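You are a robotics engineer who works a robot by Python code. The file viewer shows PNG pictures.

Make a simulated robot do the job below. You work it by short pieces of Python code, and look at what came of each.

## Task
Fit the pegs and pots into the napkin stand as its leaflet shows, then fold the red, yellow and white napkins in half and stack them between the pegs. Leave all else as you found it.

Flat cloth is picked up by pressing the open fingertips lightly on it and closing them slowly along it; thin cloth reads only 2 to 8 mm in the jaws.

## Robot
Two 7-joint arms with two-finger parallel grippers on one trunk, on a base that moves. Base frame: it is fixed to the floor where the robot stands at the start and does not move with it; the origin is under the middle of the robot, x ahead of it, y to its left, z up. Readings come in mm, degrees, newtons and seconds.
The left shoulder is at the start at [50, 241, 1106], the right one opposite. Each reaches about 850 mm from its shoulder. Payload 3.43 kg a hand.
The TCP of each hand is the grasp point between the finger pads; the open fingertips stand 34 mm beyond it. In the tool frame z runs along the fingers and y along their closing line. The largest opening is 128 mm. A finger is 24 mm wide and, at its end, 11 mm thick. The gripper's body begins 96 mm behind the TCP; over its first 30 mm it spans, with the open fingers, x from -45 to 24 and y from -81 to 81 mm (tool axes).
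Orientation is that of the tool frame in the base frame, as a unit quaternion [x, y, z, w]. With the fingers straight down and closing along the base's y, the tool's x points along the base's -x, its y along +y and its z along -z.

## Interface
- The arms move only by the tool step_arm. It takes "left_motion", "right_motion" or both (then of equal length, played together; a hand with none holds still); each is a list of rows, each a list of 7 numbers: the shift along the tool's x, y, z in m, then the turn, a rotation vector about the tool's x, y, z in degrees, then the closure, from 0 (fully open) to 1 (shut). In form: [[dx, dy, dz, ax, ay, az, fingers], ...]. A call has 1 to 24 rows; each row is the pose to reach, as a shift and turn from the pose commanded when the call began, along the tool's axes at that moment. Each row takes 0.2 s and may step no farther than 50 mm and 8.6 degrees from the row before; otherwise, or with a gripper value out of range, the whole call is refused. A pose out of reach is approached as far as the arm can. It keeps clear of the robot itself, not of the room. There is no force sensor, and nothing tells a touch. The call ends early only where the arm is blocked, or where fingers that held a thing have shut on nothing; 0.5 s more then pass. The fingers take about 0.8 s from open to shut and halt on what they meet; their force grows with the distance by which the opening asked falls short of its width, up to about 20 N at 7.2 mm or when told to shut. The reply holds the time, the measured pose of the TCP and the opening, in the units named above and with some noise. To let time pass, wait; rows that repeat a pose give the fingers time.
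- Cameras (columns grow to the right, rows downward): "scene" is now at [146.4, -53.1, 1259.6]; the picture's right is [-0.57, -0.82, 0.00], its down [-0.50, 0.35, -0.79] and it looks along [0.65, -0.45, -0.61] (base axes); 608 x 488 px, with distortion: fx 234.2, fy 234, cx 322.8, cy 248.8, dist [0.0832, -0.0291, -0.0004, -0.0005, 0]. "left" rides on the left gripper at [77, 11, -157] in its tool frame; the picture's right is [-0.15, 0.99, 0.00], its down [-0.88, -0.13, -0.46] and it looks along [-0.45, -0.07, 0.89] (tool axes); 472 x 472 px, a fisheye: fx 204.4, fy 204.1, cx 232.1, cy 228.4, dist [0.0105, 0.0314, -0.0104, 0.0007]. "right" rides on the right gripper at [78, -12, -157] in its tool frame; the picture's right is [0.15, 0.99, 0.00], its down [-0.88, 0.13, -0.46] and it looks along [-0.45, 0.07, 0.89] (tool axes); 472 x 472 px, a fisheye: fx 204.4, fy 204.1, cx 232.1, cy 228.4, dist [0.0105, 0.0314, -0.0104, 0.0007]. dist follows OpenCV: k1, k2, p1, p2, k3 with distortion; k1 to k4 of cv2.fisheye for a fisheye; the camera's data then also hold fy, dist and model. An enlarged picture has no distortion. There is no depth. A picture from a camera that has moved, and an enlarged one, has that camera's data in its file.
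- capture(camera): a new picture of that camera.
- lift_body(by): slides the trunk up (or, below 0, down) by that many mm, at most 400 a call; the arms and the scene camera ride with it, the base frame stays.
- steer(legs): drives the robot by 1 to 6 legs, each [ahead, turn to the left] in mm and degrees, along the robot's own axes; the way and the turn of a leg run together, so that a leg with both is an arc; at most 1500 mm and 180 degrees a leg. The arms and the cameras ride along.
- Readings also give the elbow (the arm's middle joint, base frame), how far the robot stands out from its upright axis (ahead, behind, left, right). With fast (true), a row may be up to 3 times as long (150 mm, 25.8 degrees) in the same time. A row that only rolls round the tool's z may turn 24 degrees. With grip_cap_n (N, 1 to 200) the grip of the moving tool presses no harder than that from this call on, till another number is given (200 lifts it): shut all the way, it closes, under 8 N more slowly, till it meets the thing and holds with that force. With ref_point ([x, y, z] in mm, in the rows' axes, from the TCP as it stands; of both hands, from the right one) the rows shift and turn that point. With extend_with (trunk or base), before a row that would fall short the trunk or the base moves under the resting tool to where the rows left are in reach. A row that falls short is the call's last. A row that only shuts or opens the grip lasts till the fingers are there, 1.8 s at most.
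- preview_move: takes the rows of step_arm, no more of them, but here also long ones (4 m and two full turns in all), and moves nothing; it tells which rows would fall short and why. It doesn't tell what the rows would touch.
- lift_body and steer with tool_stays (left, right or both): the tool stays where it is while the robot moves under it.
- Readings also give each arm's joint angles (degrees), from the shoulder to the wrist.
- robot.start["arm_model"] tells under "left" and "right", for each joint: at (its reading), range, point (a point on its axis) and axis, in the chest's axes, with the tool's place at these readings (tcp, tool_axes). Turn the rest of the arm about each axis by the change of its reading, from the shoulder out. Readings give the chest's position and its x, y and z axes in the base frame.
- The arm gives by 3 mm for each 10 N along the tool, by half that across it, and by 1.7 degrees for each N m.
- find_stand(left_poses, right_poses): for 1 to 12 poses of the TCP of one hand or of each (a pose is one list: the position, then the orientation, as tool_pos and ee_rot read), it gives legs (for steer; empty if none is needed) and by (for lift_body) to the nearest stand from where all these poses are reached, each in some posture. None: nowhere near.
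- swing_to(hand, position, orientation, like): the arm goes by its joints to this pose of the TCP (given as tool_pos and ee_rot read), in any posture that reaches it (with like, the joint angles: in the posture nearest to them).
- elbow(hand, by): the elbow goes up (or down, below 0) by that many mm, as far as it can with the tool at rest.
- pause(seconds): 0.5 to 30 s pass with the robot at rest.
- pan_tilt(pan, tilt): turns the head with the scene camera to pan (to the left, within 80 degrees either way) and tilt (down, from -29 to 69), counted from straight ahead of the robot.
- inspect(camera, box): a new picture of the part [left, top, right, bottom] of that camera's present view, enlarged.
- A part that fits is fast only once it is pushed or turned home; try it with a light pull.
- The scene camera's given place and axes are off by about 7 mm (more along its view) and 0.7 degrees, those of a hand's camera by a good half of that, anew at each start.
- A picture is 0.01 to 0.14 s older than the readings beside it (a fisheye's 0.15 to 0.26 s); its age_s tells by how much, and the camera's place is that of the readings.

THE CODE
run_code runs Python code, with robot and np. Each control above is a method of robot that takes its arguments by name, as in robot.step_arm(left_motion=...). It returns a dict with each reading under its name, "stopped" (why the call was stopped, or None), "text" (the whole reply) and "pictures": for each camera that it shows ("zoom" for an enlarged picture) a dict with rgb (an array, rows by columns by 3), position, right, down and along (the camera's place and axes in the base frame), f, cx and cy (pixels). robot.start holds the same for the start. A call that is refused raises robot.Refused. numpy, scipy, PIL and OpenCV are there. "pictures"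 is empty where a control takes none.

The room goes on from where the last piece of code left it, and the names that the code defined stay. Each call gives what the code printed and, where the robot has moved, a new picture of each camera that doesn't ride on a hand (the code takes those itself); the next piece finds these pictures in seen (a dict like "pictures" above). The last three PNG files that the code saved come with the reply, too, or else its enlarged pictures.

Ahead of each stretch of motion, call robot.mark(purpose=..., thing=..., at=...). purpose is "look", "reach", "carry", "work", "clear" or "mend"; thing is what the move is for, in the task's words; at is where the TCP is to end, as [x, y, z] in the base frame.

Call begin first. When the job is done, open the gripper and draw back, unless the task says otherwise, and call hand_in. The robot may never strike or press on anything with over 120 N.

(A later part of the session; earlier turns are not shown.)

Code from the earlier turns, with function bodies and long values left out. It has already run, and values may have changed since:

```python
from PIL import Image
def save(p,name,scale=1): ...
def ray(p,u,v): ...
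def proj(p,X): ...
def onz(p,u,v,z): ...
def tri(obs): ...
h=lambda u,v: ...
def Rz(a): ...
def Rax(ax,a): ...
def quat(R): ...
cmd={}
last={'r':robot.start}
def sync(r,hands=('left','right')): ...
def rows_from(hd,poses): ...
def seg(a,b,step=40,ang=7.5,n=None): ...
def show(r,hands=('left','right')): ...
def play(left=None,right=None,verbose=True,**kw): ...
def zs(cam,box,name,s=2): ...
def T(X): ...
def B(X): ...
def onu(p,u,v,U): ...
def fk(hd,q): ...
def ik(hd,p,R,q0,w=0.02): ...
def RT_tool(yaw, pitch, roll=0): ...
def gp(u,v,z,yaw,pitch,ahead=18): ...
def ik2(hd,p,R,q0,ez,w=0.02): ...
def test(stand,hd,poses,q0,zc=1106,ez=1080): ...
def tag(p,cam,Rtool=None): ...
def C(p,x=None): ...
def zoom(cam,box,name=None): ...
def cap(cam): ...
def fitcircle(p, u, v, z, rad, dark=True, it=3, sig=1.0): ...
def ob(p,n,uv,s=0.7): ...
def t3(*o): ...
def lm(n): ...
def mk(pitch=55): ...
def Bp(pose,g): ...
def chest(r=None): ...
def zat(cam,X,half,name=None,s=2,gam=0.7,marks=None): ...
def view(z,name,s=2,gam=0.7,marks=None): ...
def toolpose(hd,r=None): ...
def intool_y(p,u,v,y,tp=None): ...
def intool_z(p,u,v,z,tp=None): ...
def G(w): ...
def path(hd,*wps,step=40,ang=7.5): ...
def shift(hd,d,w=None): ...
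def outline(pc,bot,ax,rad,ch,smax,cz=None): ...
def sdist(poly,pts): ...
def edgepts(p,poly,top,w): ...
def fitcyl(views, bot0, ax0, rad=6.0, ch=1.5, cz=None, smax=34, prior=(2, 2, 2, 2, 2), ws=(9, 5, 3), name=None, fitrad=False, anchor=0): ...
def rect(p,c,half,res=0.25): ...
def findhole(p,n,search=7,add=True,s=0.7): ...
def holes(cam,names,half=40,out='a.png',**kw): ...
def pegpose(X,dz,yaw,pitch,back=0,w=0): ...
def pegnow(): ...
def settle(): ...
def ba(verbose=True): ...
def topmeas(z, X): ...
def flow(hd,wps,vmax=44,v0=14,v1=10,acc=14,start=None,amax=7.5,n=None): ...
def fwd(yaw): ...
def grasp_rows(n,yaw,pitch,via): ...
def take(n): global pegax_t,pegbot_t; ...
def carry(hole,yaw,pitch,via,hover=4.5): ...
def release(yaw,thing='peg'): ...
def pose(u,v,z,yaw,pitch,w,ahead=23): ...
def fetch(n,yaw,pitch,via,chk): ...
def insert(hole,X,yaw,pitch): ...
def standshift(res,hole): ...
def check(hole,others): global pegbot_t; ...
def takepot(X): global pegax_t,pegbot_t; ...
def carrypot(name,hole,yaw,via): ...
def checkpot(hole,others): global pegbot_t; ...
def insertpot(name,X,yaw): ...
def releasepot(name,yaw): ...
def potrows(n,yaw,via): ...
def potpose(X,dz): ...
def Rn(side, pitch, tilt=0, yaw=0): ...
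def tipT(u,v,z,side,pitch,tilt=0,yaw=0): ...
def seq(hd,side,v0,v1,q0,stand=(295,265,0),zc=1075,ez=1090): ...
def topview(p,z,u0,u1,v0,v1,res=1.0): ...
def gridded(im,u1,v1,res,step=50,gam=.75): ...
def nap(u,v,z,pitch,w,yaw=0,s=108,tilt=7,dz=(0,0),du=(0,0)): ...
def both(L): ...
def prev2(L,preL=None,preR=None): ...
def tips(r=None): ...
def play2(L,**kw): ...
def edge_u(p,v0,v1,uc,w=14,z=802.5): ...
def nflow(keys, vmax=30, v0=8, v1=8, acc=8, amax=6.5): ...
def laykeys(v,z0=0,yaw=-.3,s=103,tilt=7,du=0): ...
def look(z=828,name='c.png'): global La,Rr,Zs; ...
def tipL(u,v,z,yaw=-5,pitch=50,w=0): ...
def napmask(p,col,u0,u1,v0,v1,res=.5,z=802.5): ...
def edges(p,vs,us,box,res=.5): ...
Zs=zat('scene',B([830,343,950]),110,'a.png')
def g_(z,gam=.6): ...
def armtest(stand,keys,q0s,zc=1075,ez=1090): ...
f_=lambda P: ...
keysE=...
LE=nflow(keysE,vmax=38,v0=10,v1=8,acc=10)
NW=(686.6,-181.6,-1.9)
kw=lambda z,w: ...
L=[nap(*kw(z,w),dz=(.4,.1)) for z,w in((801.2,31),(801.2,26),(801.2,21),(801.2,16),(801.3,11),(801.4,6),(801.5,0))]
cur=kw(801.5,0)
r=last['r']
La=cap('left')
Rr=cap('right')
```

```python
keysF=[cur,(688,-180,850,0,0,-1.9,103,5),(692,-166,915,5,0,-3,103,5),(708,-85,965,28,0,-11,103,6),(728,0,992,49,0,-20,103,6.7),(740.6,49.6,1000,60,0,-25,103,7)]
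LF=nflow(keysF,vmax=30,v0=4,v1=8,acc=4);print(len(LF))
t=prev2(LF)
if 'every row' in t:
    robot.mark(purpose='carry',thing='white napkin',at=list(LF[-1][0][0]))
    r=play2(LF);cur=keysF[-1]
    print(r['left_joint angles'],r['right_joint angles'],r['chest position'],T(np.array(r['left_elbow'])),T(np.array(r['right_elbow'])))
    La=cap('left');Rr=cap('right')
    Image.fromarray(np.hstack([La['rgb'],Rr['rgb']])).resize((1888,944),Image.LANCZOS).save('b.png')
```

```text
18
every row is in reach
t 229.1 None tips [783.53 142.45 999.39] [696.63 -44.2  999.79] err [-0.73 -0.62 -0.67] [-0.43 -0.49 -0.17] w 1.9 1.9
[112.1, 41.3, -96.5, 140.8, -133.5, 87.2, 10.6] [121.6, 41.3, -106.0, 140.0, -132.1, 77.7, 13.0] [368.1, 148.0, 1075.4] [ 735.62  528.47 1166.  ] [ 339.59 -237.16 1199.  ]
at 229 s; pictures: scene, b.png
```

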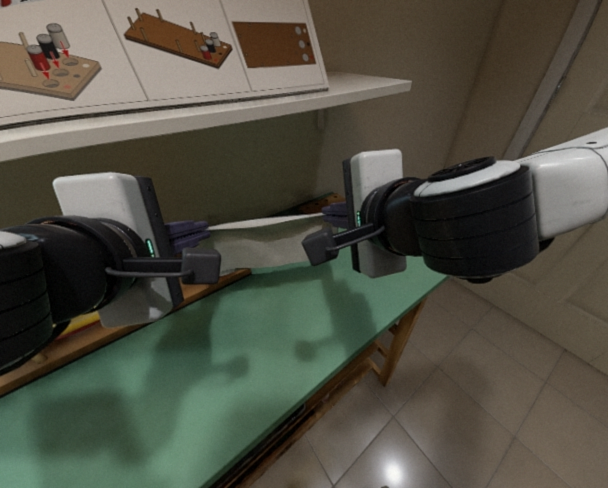

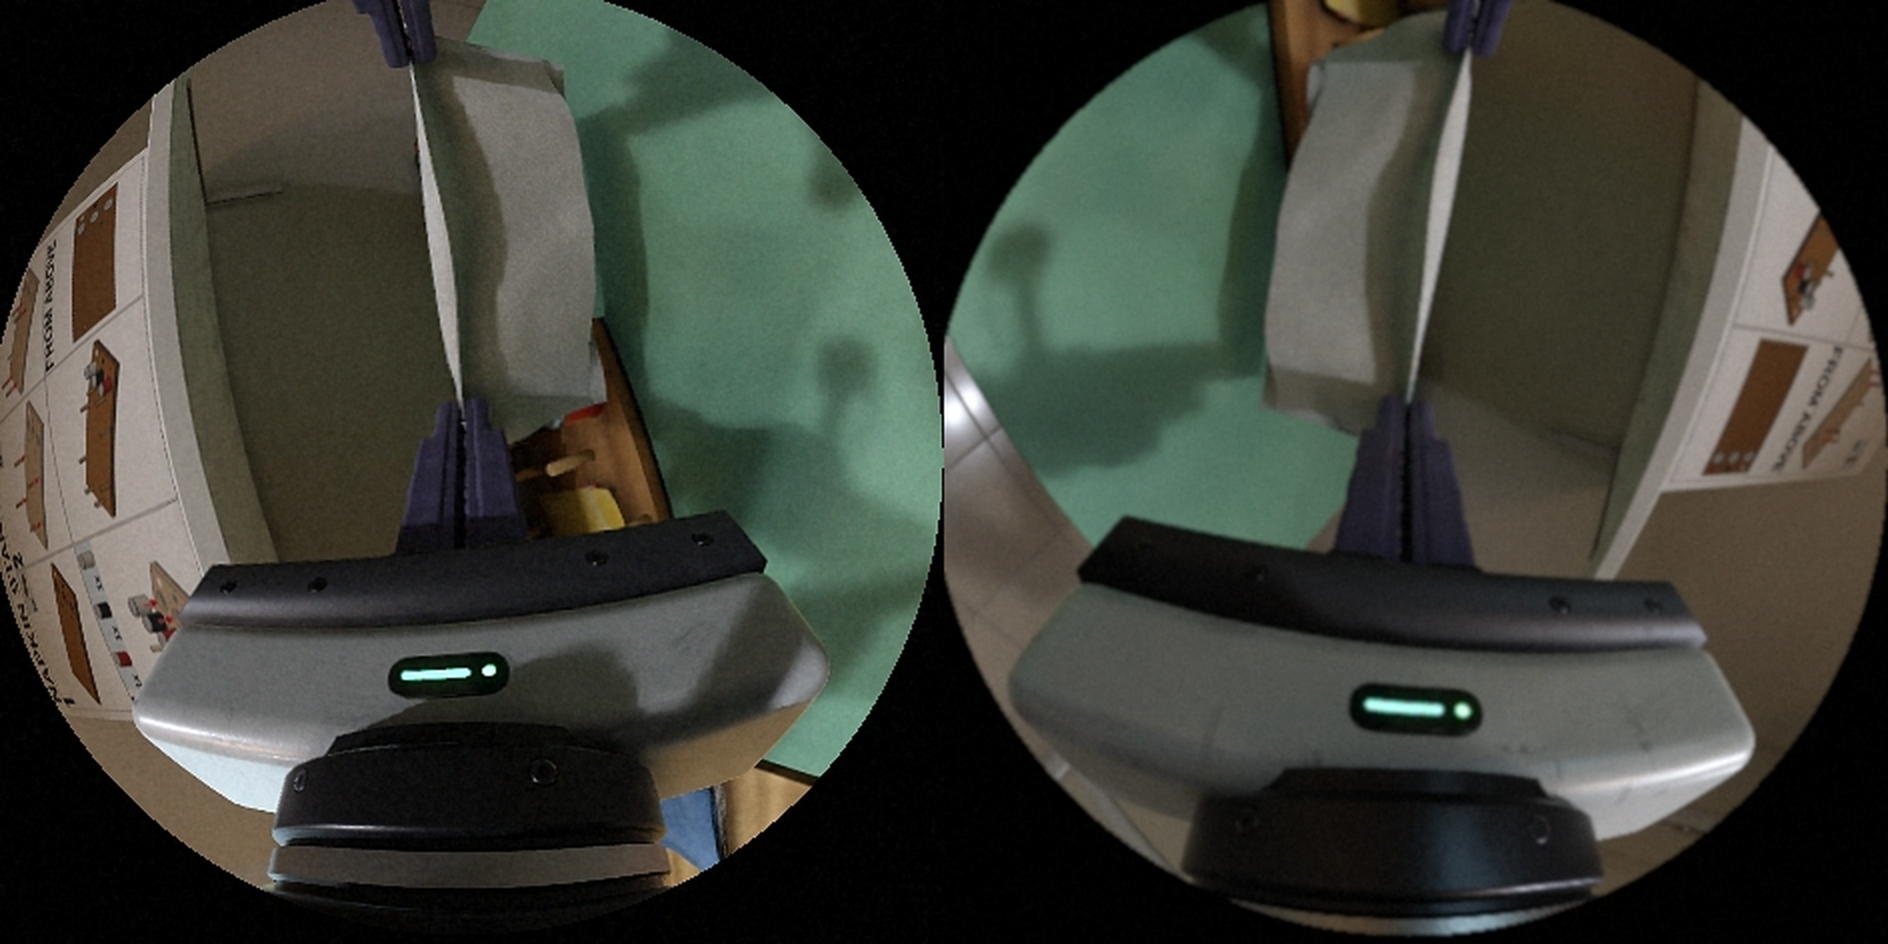

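```python
robot.mark(purpose='carry',thing='white napkin',at=list(nap(790,270,1000,60,0,1.4,103,7)[0][0]))
r0=last['r'];c0={k:[np.array(v[0]),np.array(v[1]),v[2]] for k,v in cmd.items()}
r=robot.steer(legs=[[0,26.5]]);last['r']=r;print(r['text'])
# carry the commanded poses along with the chest
def chestT(r): return np.array(r['chest position']),np.array(r['chest axes']).T
p0,A0=chestT(r0);p1,A1=chestT(r);dh=np.degrees(np.arctan2(A1[1,0],A1[0,0])-np.arctan2(A0[1,0],A0[0,0]));print('turned',dh,p0,p1)
for hd in cmd:
    Rd_=Rz(dh);cmd[hd]=[np.r_[p1[:2],p0[2]]+Rd_@(c0[hd][0]-p0),Rd_@c0[hd][1],c0[hd][2]]
    print(hd,np.array(r[hd+'_tool_pos'])-cmd[hd][0])
tp=[T(cmd[hd][0]+34*cmd[hd][1][:,2]) for hd in('left','right')];print(tp)
cur=(*((tp[0]+tp[1])/2),60,0,-25+dh,103,7);print(cur)
ZL1=zat('left',B([800,395,890]),45);ZL2=zat('left',B([800,150,890]),45)
ZR1=zat('right',B([800,395,890]),45);ZR2=zat('right',B([800,150,890]),45)
Image.fromarray(np.vstack([np.hstack([g_(ZL1),g_(ZL2)]),np.hstack([g_(ZR1),g_(ZR2)])])).resize((1888,1888),Image.LANCZOS).save('b.png')
```

```text
time: 231.6
left_tool_pos: [841.1, 93.9, 1016.5]
left_ee_rot: [-0.479, 0.72, -0.435, 0.251]
left_width: 1.9
left_joint angles: [112.1, 41.5, -96.3, 140.7, -133.3, 86.9, 10.3]
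left_elbow: [776.0, 460.0, 1166.0]
right_tool_pos: [772.9, -109.2, 1016.7]
right_ee_rot: [0.684, 0.531, 0.333, 0.373]
right_width: 1.9
right_joint angles: [121.6, 41.5, -106.0, 140.0, -132.2, 77.6, 12.8]
right_elbow: [468.0, -347.0, 1199.0]
trunk travel left (down, up): [-247.0, 154.0]
robot x, y, heading: [365.2, 147.3, -19.7]
stands out: [500.0, 280.0, 490.0, 500.0]
chest position: [368.3, 148.2, 1075.4]
chest axes: [[0.9408, -0.339, 0.0], [0.339, 0.9408, 0.0], [0.0, 0.0, 1.0]]
head pan, tilt: [-12.0, 42.0]
turned 26.436272466854454 [ 368.1  148.  1075.4] [ 368.3  148.2 1075.4]
left [-0.26 -1.08 -0.37]
right [-0.24 -1.04 -0.17]
[array([ 787.46,  373.6 , 1000.  ]), array([ 792.62,  167.67, 1000.  ])]
(np.float64(790.0367899675808), np.float64(270.6343693817088), np.float64(999.9999999999997), 60, 0, np.float64(1.4362724668544544), 103, 7)
at 232 s; pictures: scene, b.png
```

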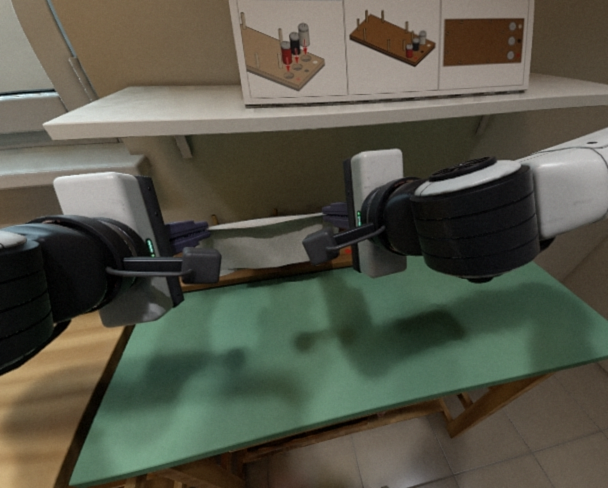

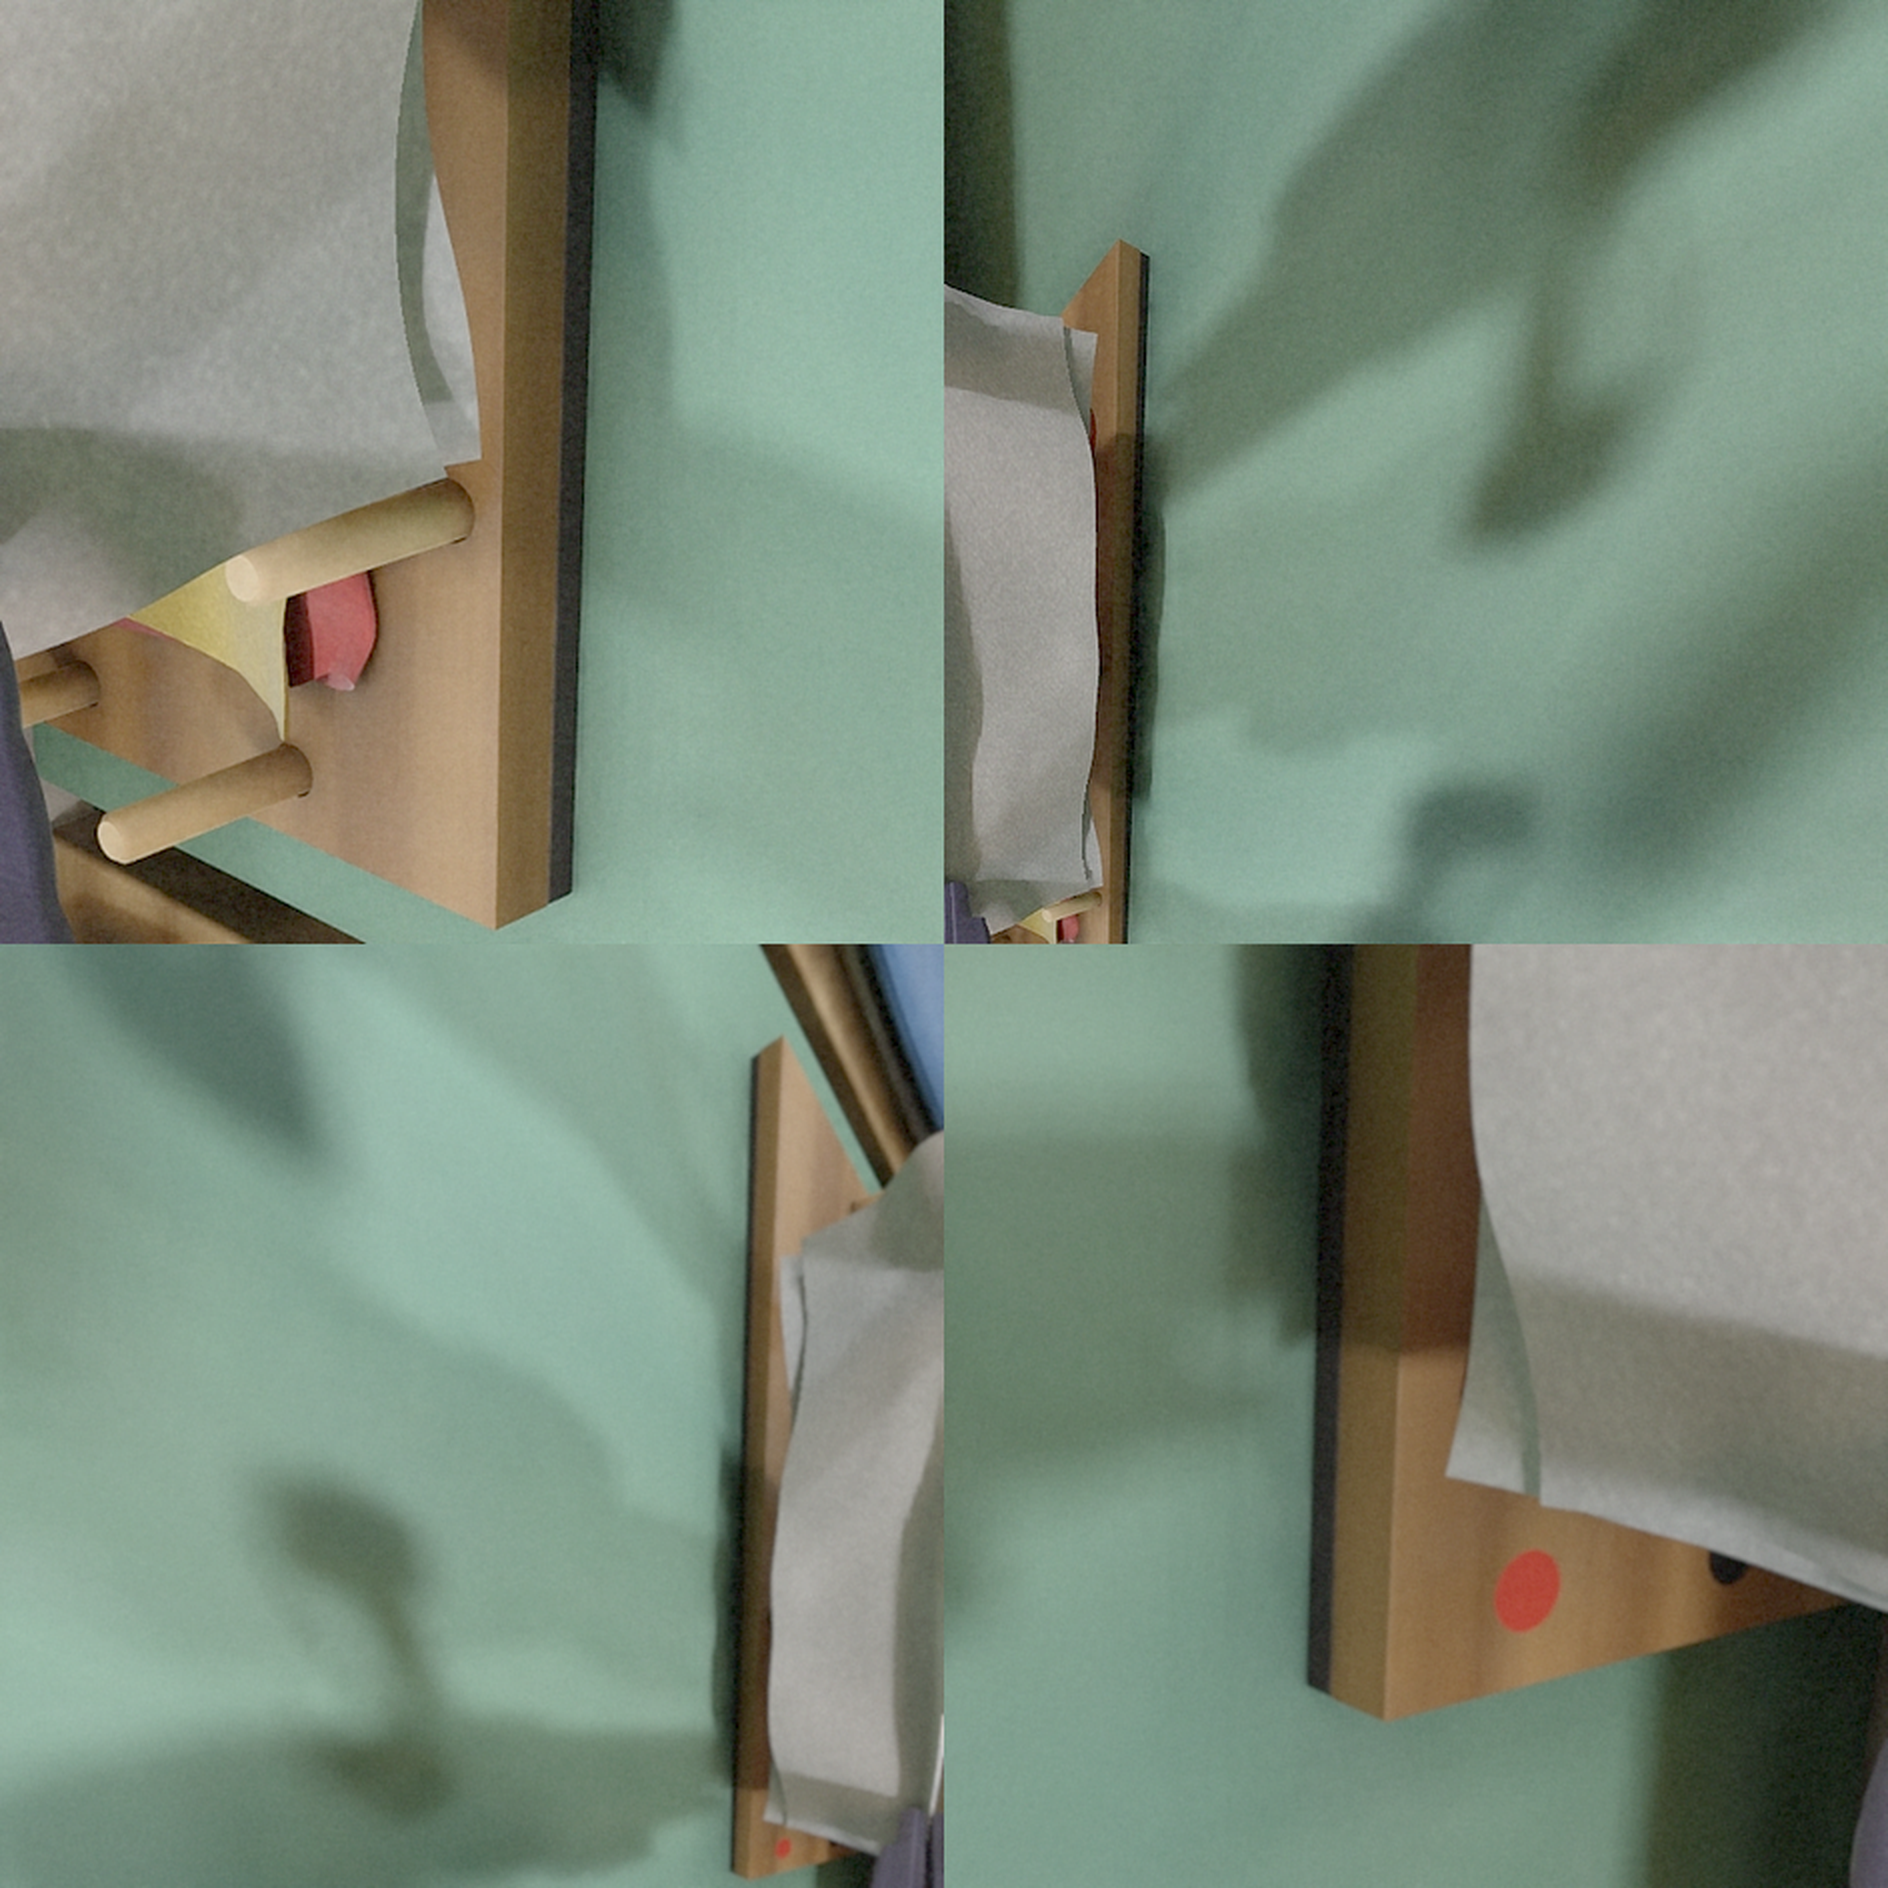

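```python
print('left far',t3((ZL1,481,459),(ZR1,781,1257-944)))
print('left near',t3((ZL1,448,477),(ZR1,803,1239-944)))
print('right far',t3((ZL2,1098-944,333),(ZR2,1447-944,1476-944)))
print('right near',t3((ZL2,1063-944,318),(ZR2,1541-944,1506-944)))
print('F1 top',T(onz(C(ZL1),*h(242,579),878.5)),'L1 top',T(onz(C(ZL1),*h(111,841),878.5)))
VW=348.5
keysG=[cur,(832,322,1008,70,0,.3,103,7),(882,VW-3,1005,74,0,-.3,103,7),(945,VW,987,74,0,-.3,103,7),(1012,VW,962,69,0,-.3,103,7)]
LG=nflow(keysG,vmax=26,v0=6,v1=6,acc=5)
keysH=[keysG[-1]]+[(u,VW,z,th,0,-.3,103,7) for u,z,th in [(1003,944,66),(979,921,63),(950,896,58),(922,872,53),(896,855,49)]]
LH=nflow(keysH,vmax=20,v0=6,v1=6,acc=6)
print(len(LG),len(LH));t=prev2(LG+LH)
```

```text
left far (array([793.8, 389.9, 884.5]), [0.3, 0.3])
left near (array([787.67, 388.02, 900.63]), [2.2, 2.2])
right far (array([804.09, 142.38, 878.56]), [0.7, 0.7])
right near (array([802.43, 143.49, 900.46]), [0.6, 0.6])
F1 top [854.83 423.15 878.5 ] L1 top [902.13 494.16 878.5 ]
14 10
every row is in reach
at 232 s; pictures: scene
```

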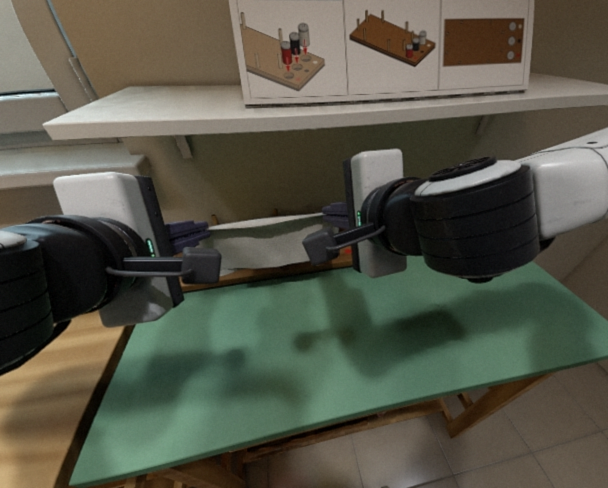

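```python
keysG=[cur,(832,324,1011,70,0,.3,103,7),(882,VW-2,1007,75,0,-.3,103,7),(945,VW,988,74,0,-.3,103,7),(1008,VW,963,69,0,-.3,103,7)]
LG=nflow(keysG,vmax=26,v0=6,v1=6,acc=5)
keysH=[keysG[-1]]+[(u,VW,z,th,0,-.3,103,7) for u,z,th in [(1000,945,66),(977,922,63),(948,896,58),(920,872,53),(894,853,49)]]
LH=nflow(keysH,vmax=20,v0=6,v1=6,acc=6)
print(len(LG),len(LH));t=prev2(LG+LH)
if 'every row' in t:
    robot.mark(purpose='carry',thing='white napkin',at=list(LH[-1][0][0]))
    r=play2(LG+LH);cur=keysH[-1]
    look(838)
    Image.fromarray(np.hstack([g_(La,.7),g_(Rr,.7)])).resize((1888,944),Image.LANCZOS).save('b.png')
```

```text
13 10
every row is in reach
t 237.1 None tips [893.96 451.44 852.81] [893.09 244.64 851.96] err [-0.55 -0.14 -0.14] [-0.16 -1.08 -0.84] w 1.9 1.9
at 237 s; pictures: scene, a.png, c.png, b.png
```

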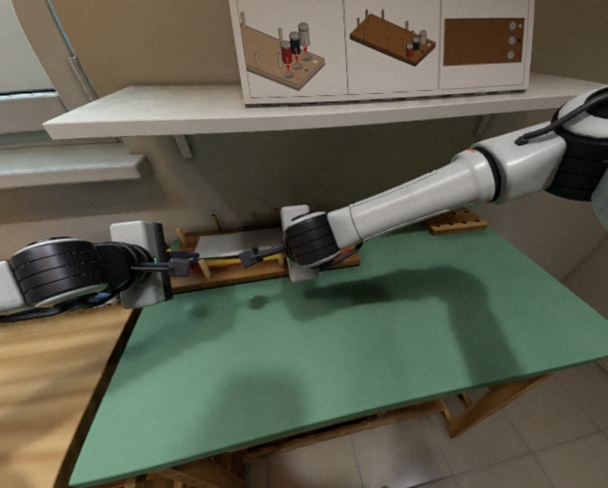

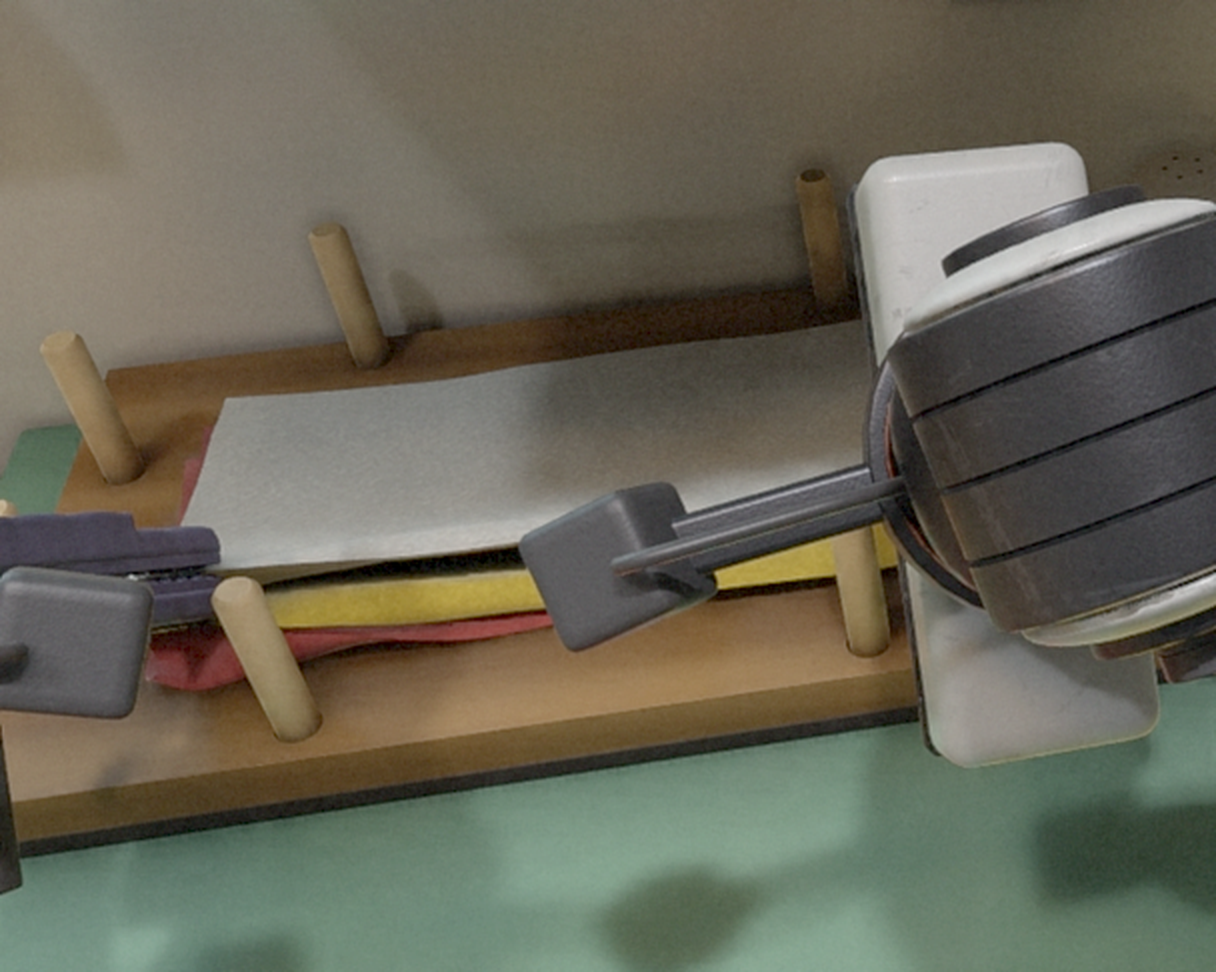

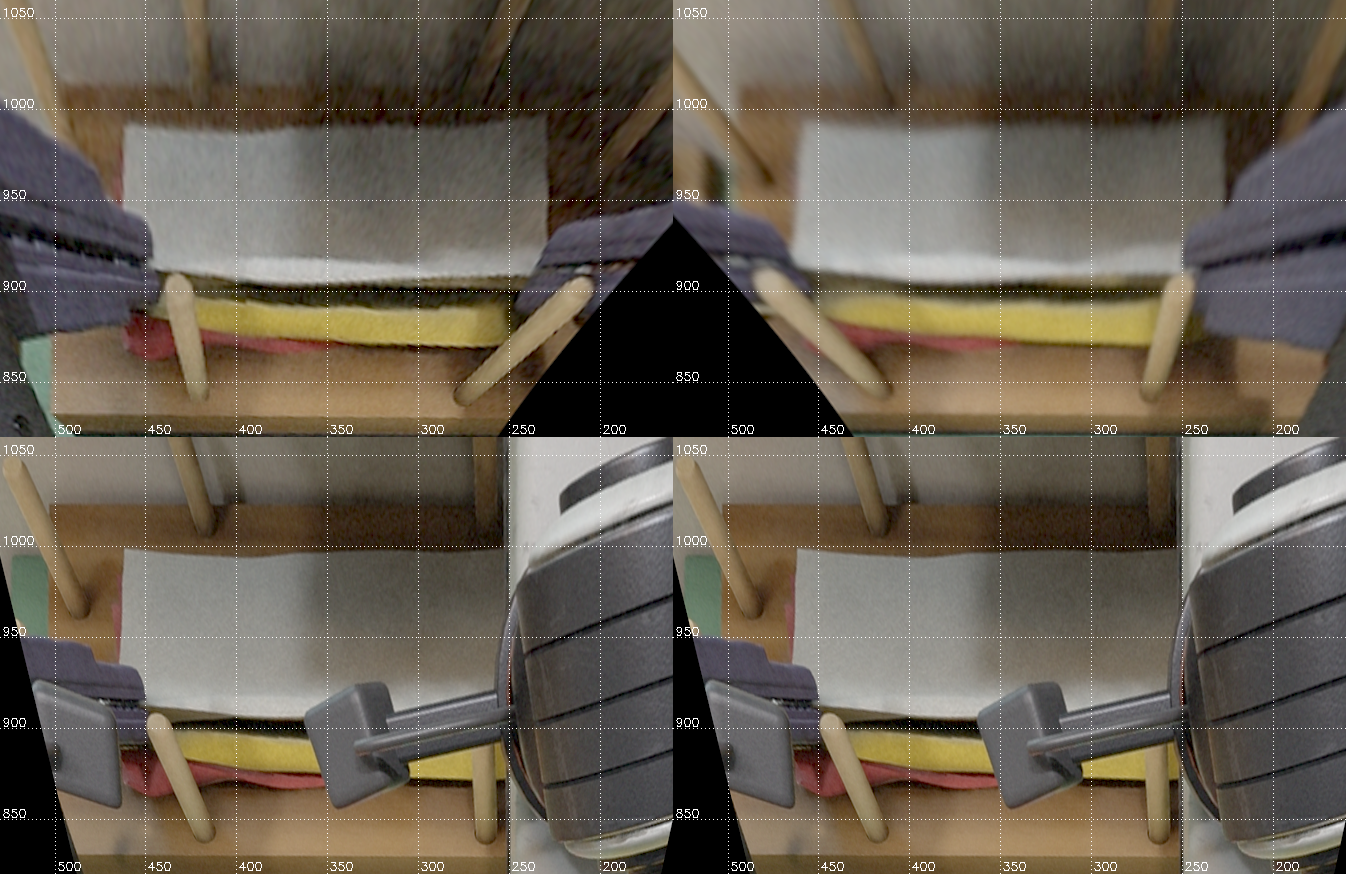

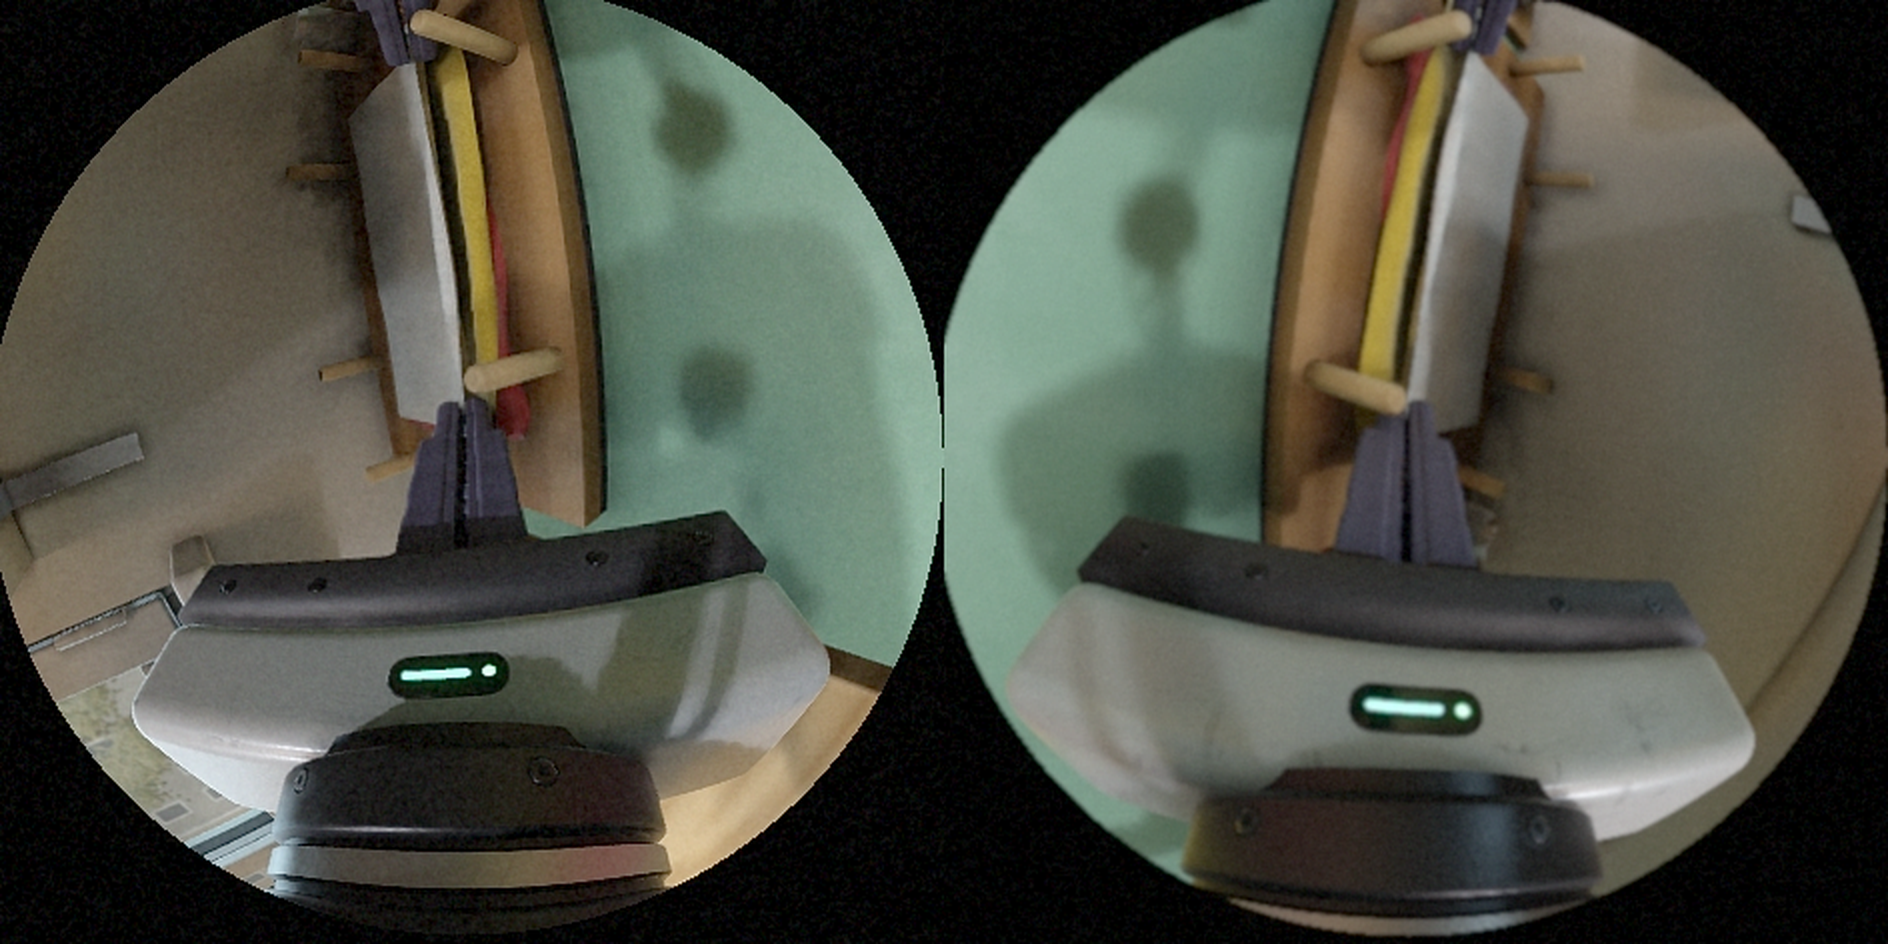

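```python
k=lambda u,z,th,w:(u,VW,z,th,w,-.3,103,7)
L=[nap(*k(895,856,49,0)),nap(*k(895,856,49,14))]
keysD=[k(895,856,49,14),k(876,865,49,14),k(855,884,48,14),k(832,920,44,14)]
L+=nflow(keysD,vmax=22,v0=8,v1=10,acc=6)
robot.mark(purpose='clear',thing='white napkin',at=list(L[-1][0][0]))
r=play2(L);cur=keysD[-1]
settle()
look(836)
ZL1=zat('left',B([930,455,835]),55);ZL2=zat('left',B([930,240,835]),45)
ZR1=zat('right',B([930,455,835]),45);ZR2=zat('right',B([930,240,835]),55)
Image.fromarray(np.vstack([np.hstack([g_(ZL1),g_(ZL2)]),np.hstack([g_(ZR1),g_(ZR2)])])).resize((1888,1888),Image.LANCZOS).save('b.png')
```

```text
t 239.4 None tips [832.73 450.71 920.4 ] [830.84 244.13 919.52] err [ 0.1  -0.86  0.32] [-0.5  -1.42 -0.38] w 13.9 13.9
at 240 s; pictures: scene, a.png, c.png, b.png
```

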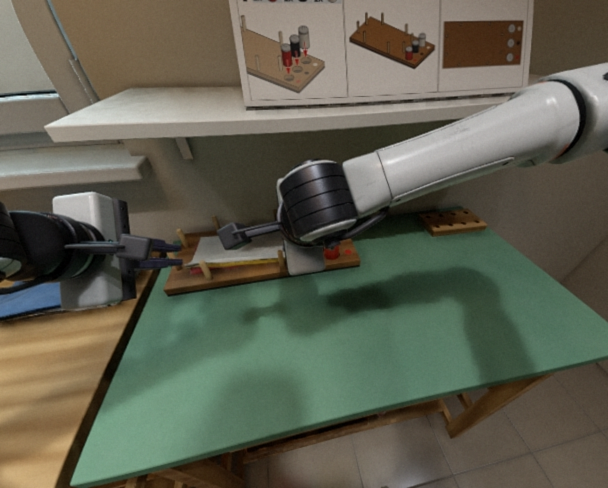

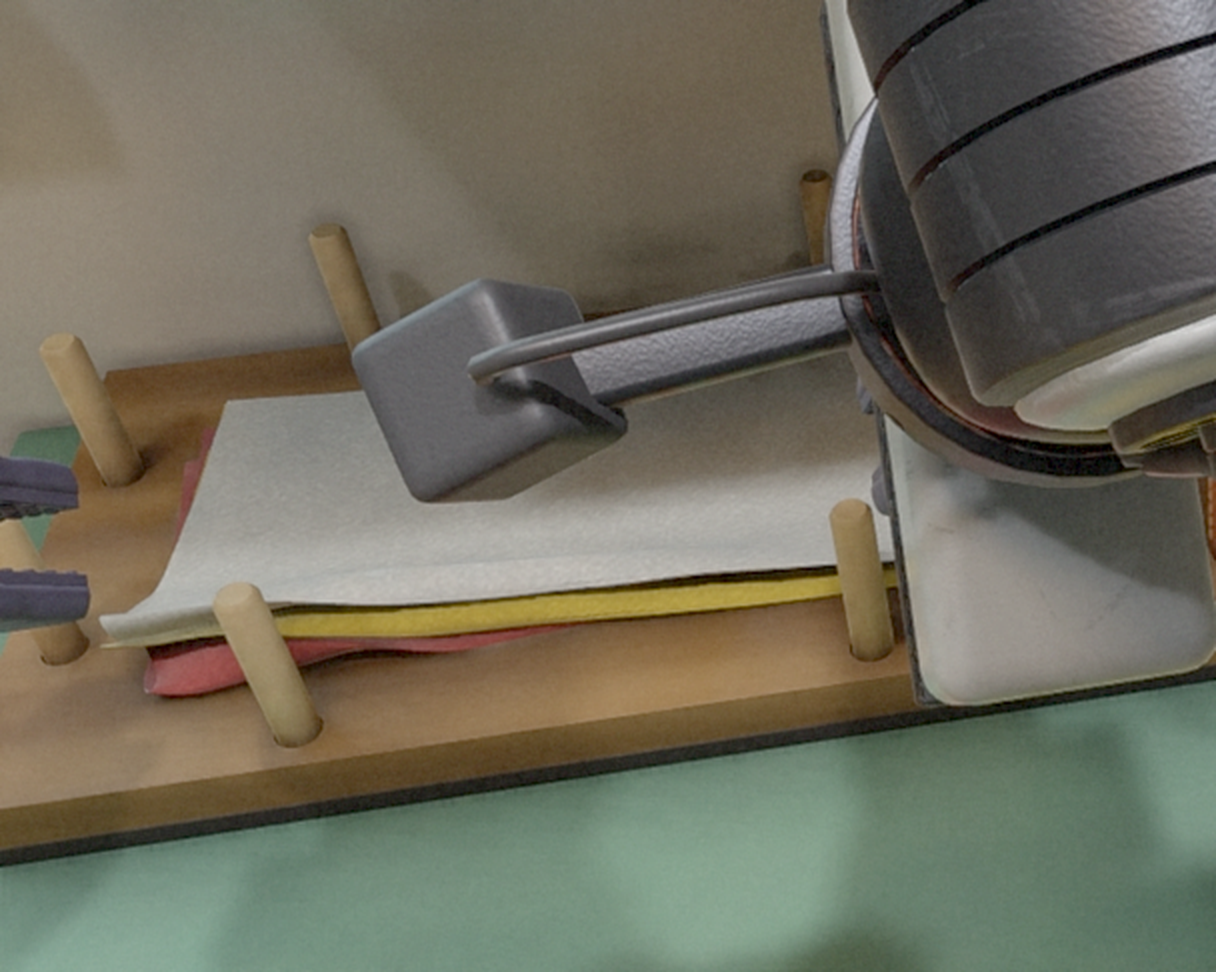

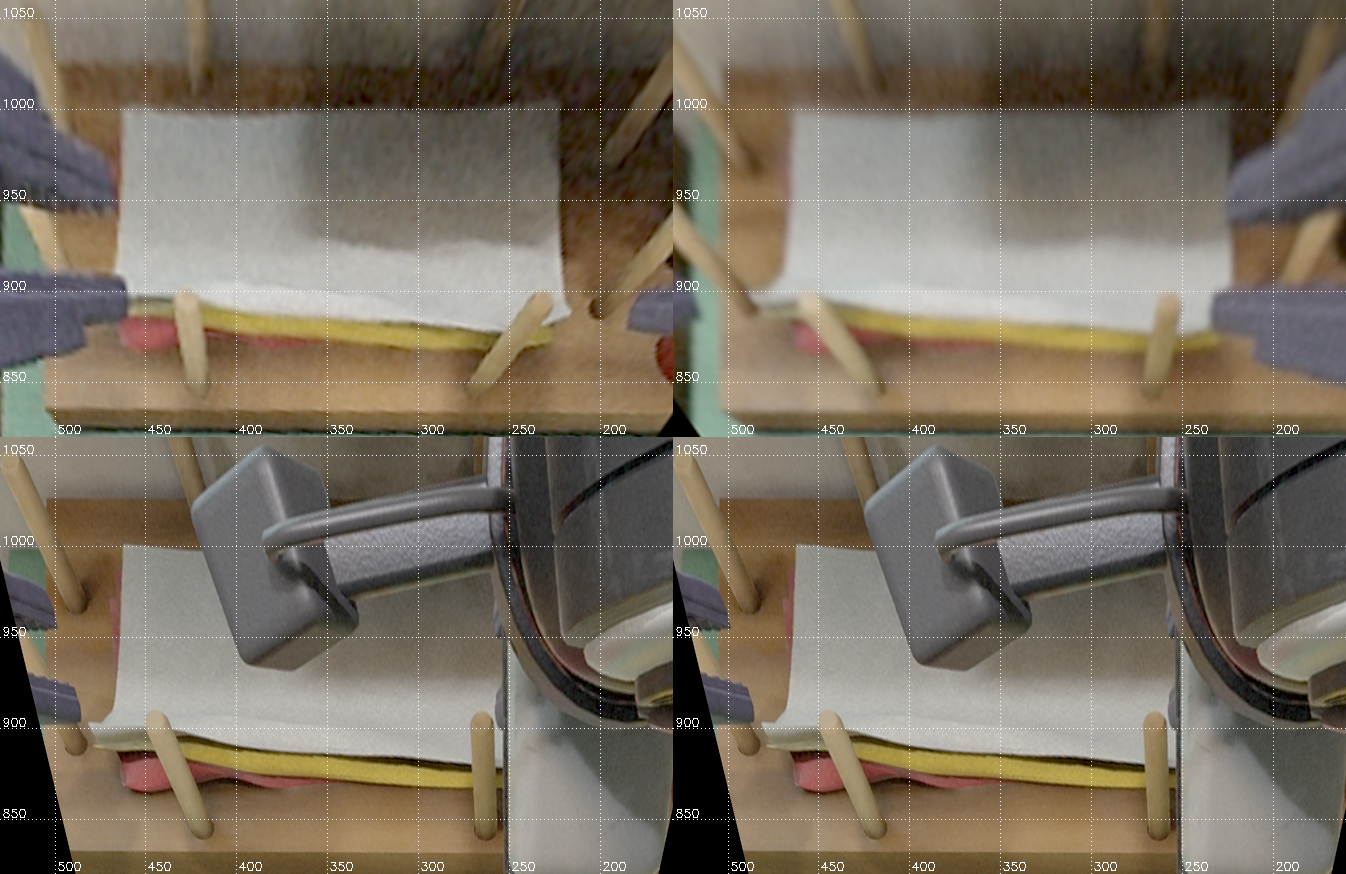

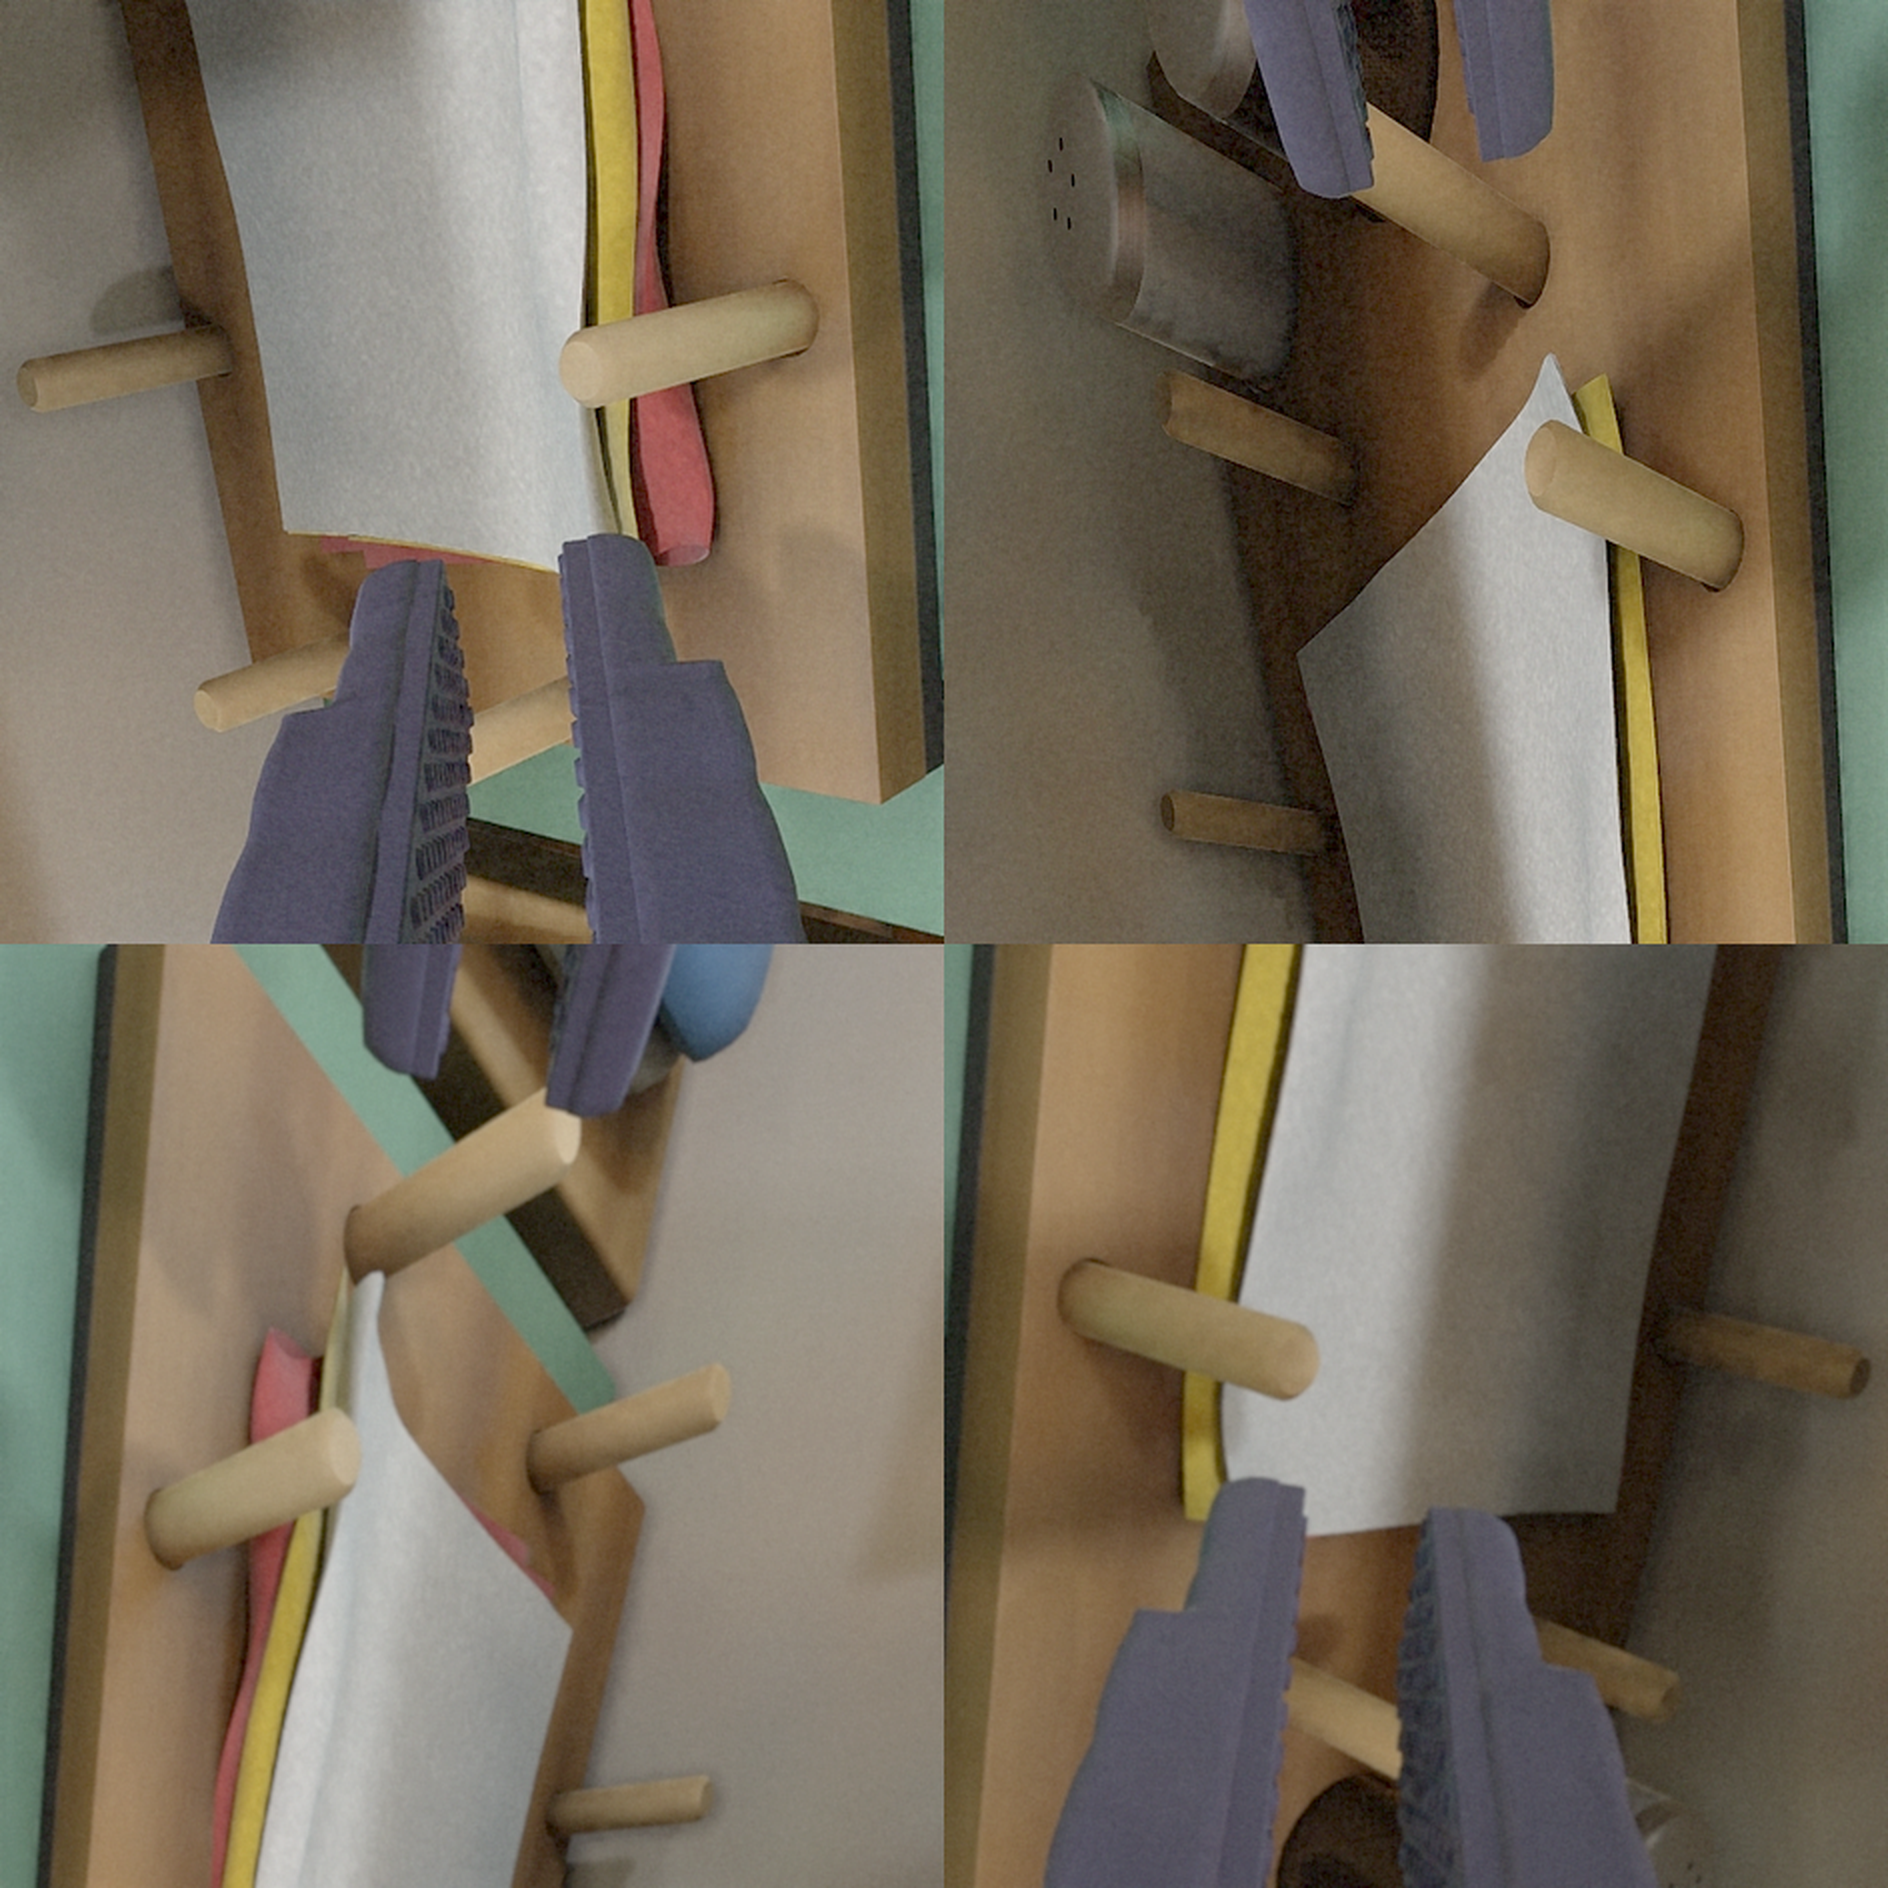

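```python
print('white fold left',t3((ZR1,379,1272-944),(Zs,101,616)))
print('yellow fold left',t3((ZR1,346,1268-944),(Zs,101,647)))
print('red fold left',t3((ZR1,272,1328-944),(Zs,146,690),(ZL1,706,556)))
print('white back left',t3((ZL1,285,530),(ZR1,571,1632-944),(Zs,227,401)))
print('white back right',t3((ZL2,1298-944,656),(ZR2,1615-944,1511-944)))
print('yellow fold right',t3((ZL2,1606-944,374),(ZR2,1186-944,1518-944)))
Z2=zat('scene',B([900,450,840]),30,'a.png',gam=.6)
ZR3=zat('right',B([890,455,840]),22);ZL3=zat('left',B([890,445,840]),25)
Image.fromarray(np.hstack([g_(ZL3),g_(ZR3)])).resize((1888,944),Image.LANCZOS).save('b.png')
```

```text
white fold left (array([875.01, 466.47, 860.44]), [0.1, 0.1])
yellow fold left (array([875.79, 471.03, 849.11]), [0.4, 0.4])
red fold left (array([870.1 , 463.14, 835.18]), [0.1, 0.3, 0.2])
white back left (array([1004.38,  464.12,  832.93]), [0.7, 0.3, 0.6])
white back right (array([1009.78,  221.61,  833.06]), [0.8, 0.8])
yellow fold right (array([873.25, 227.26, 834.63]), [0.5, 0.5])
at 240 s; pictures: a.png, b.png
```

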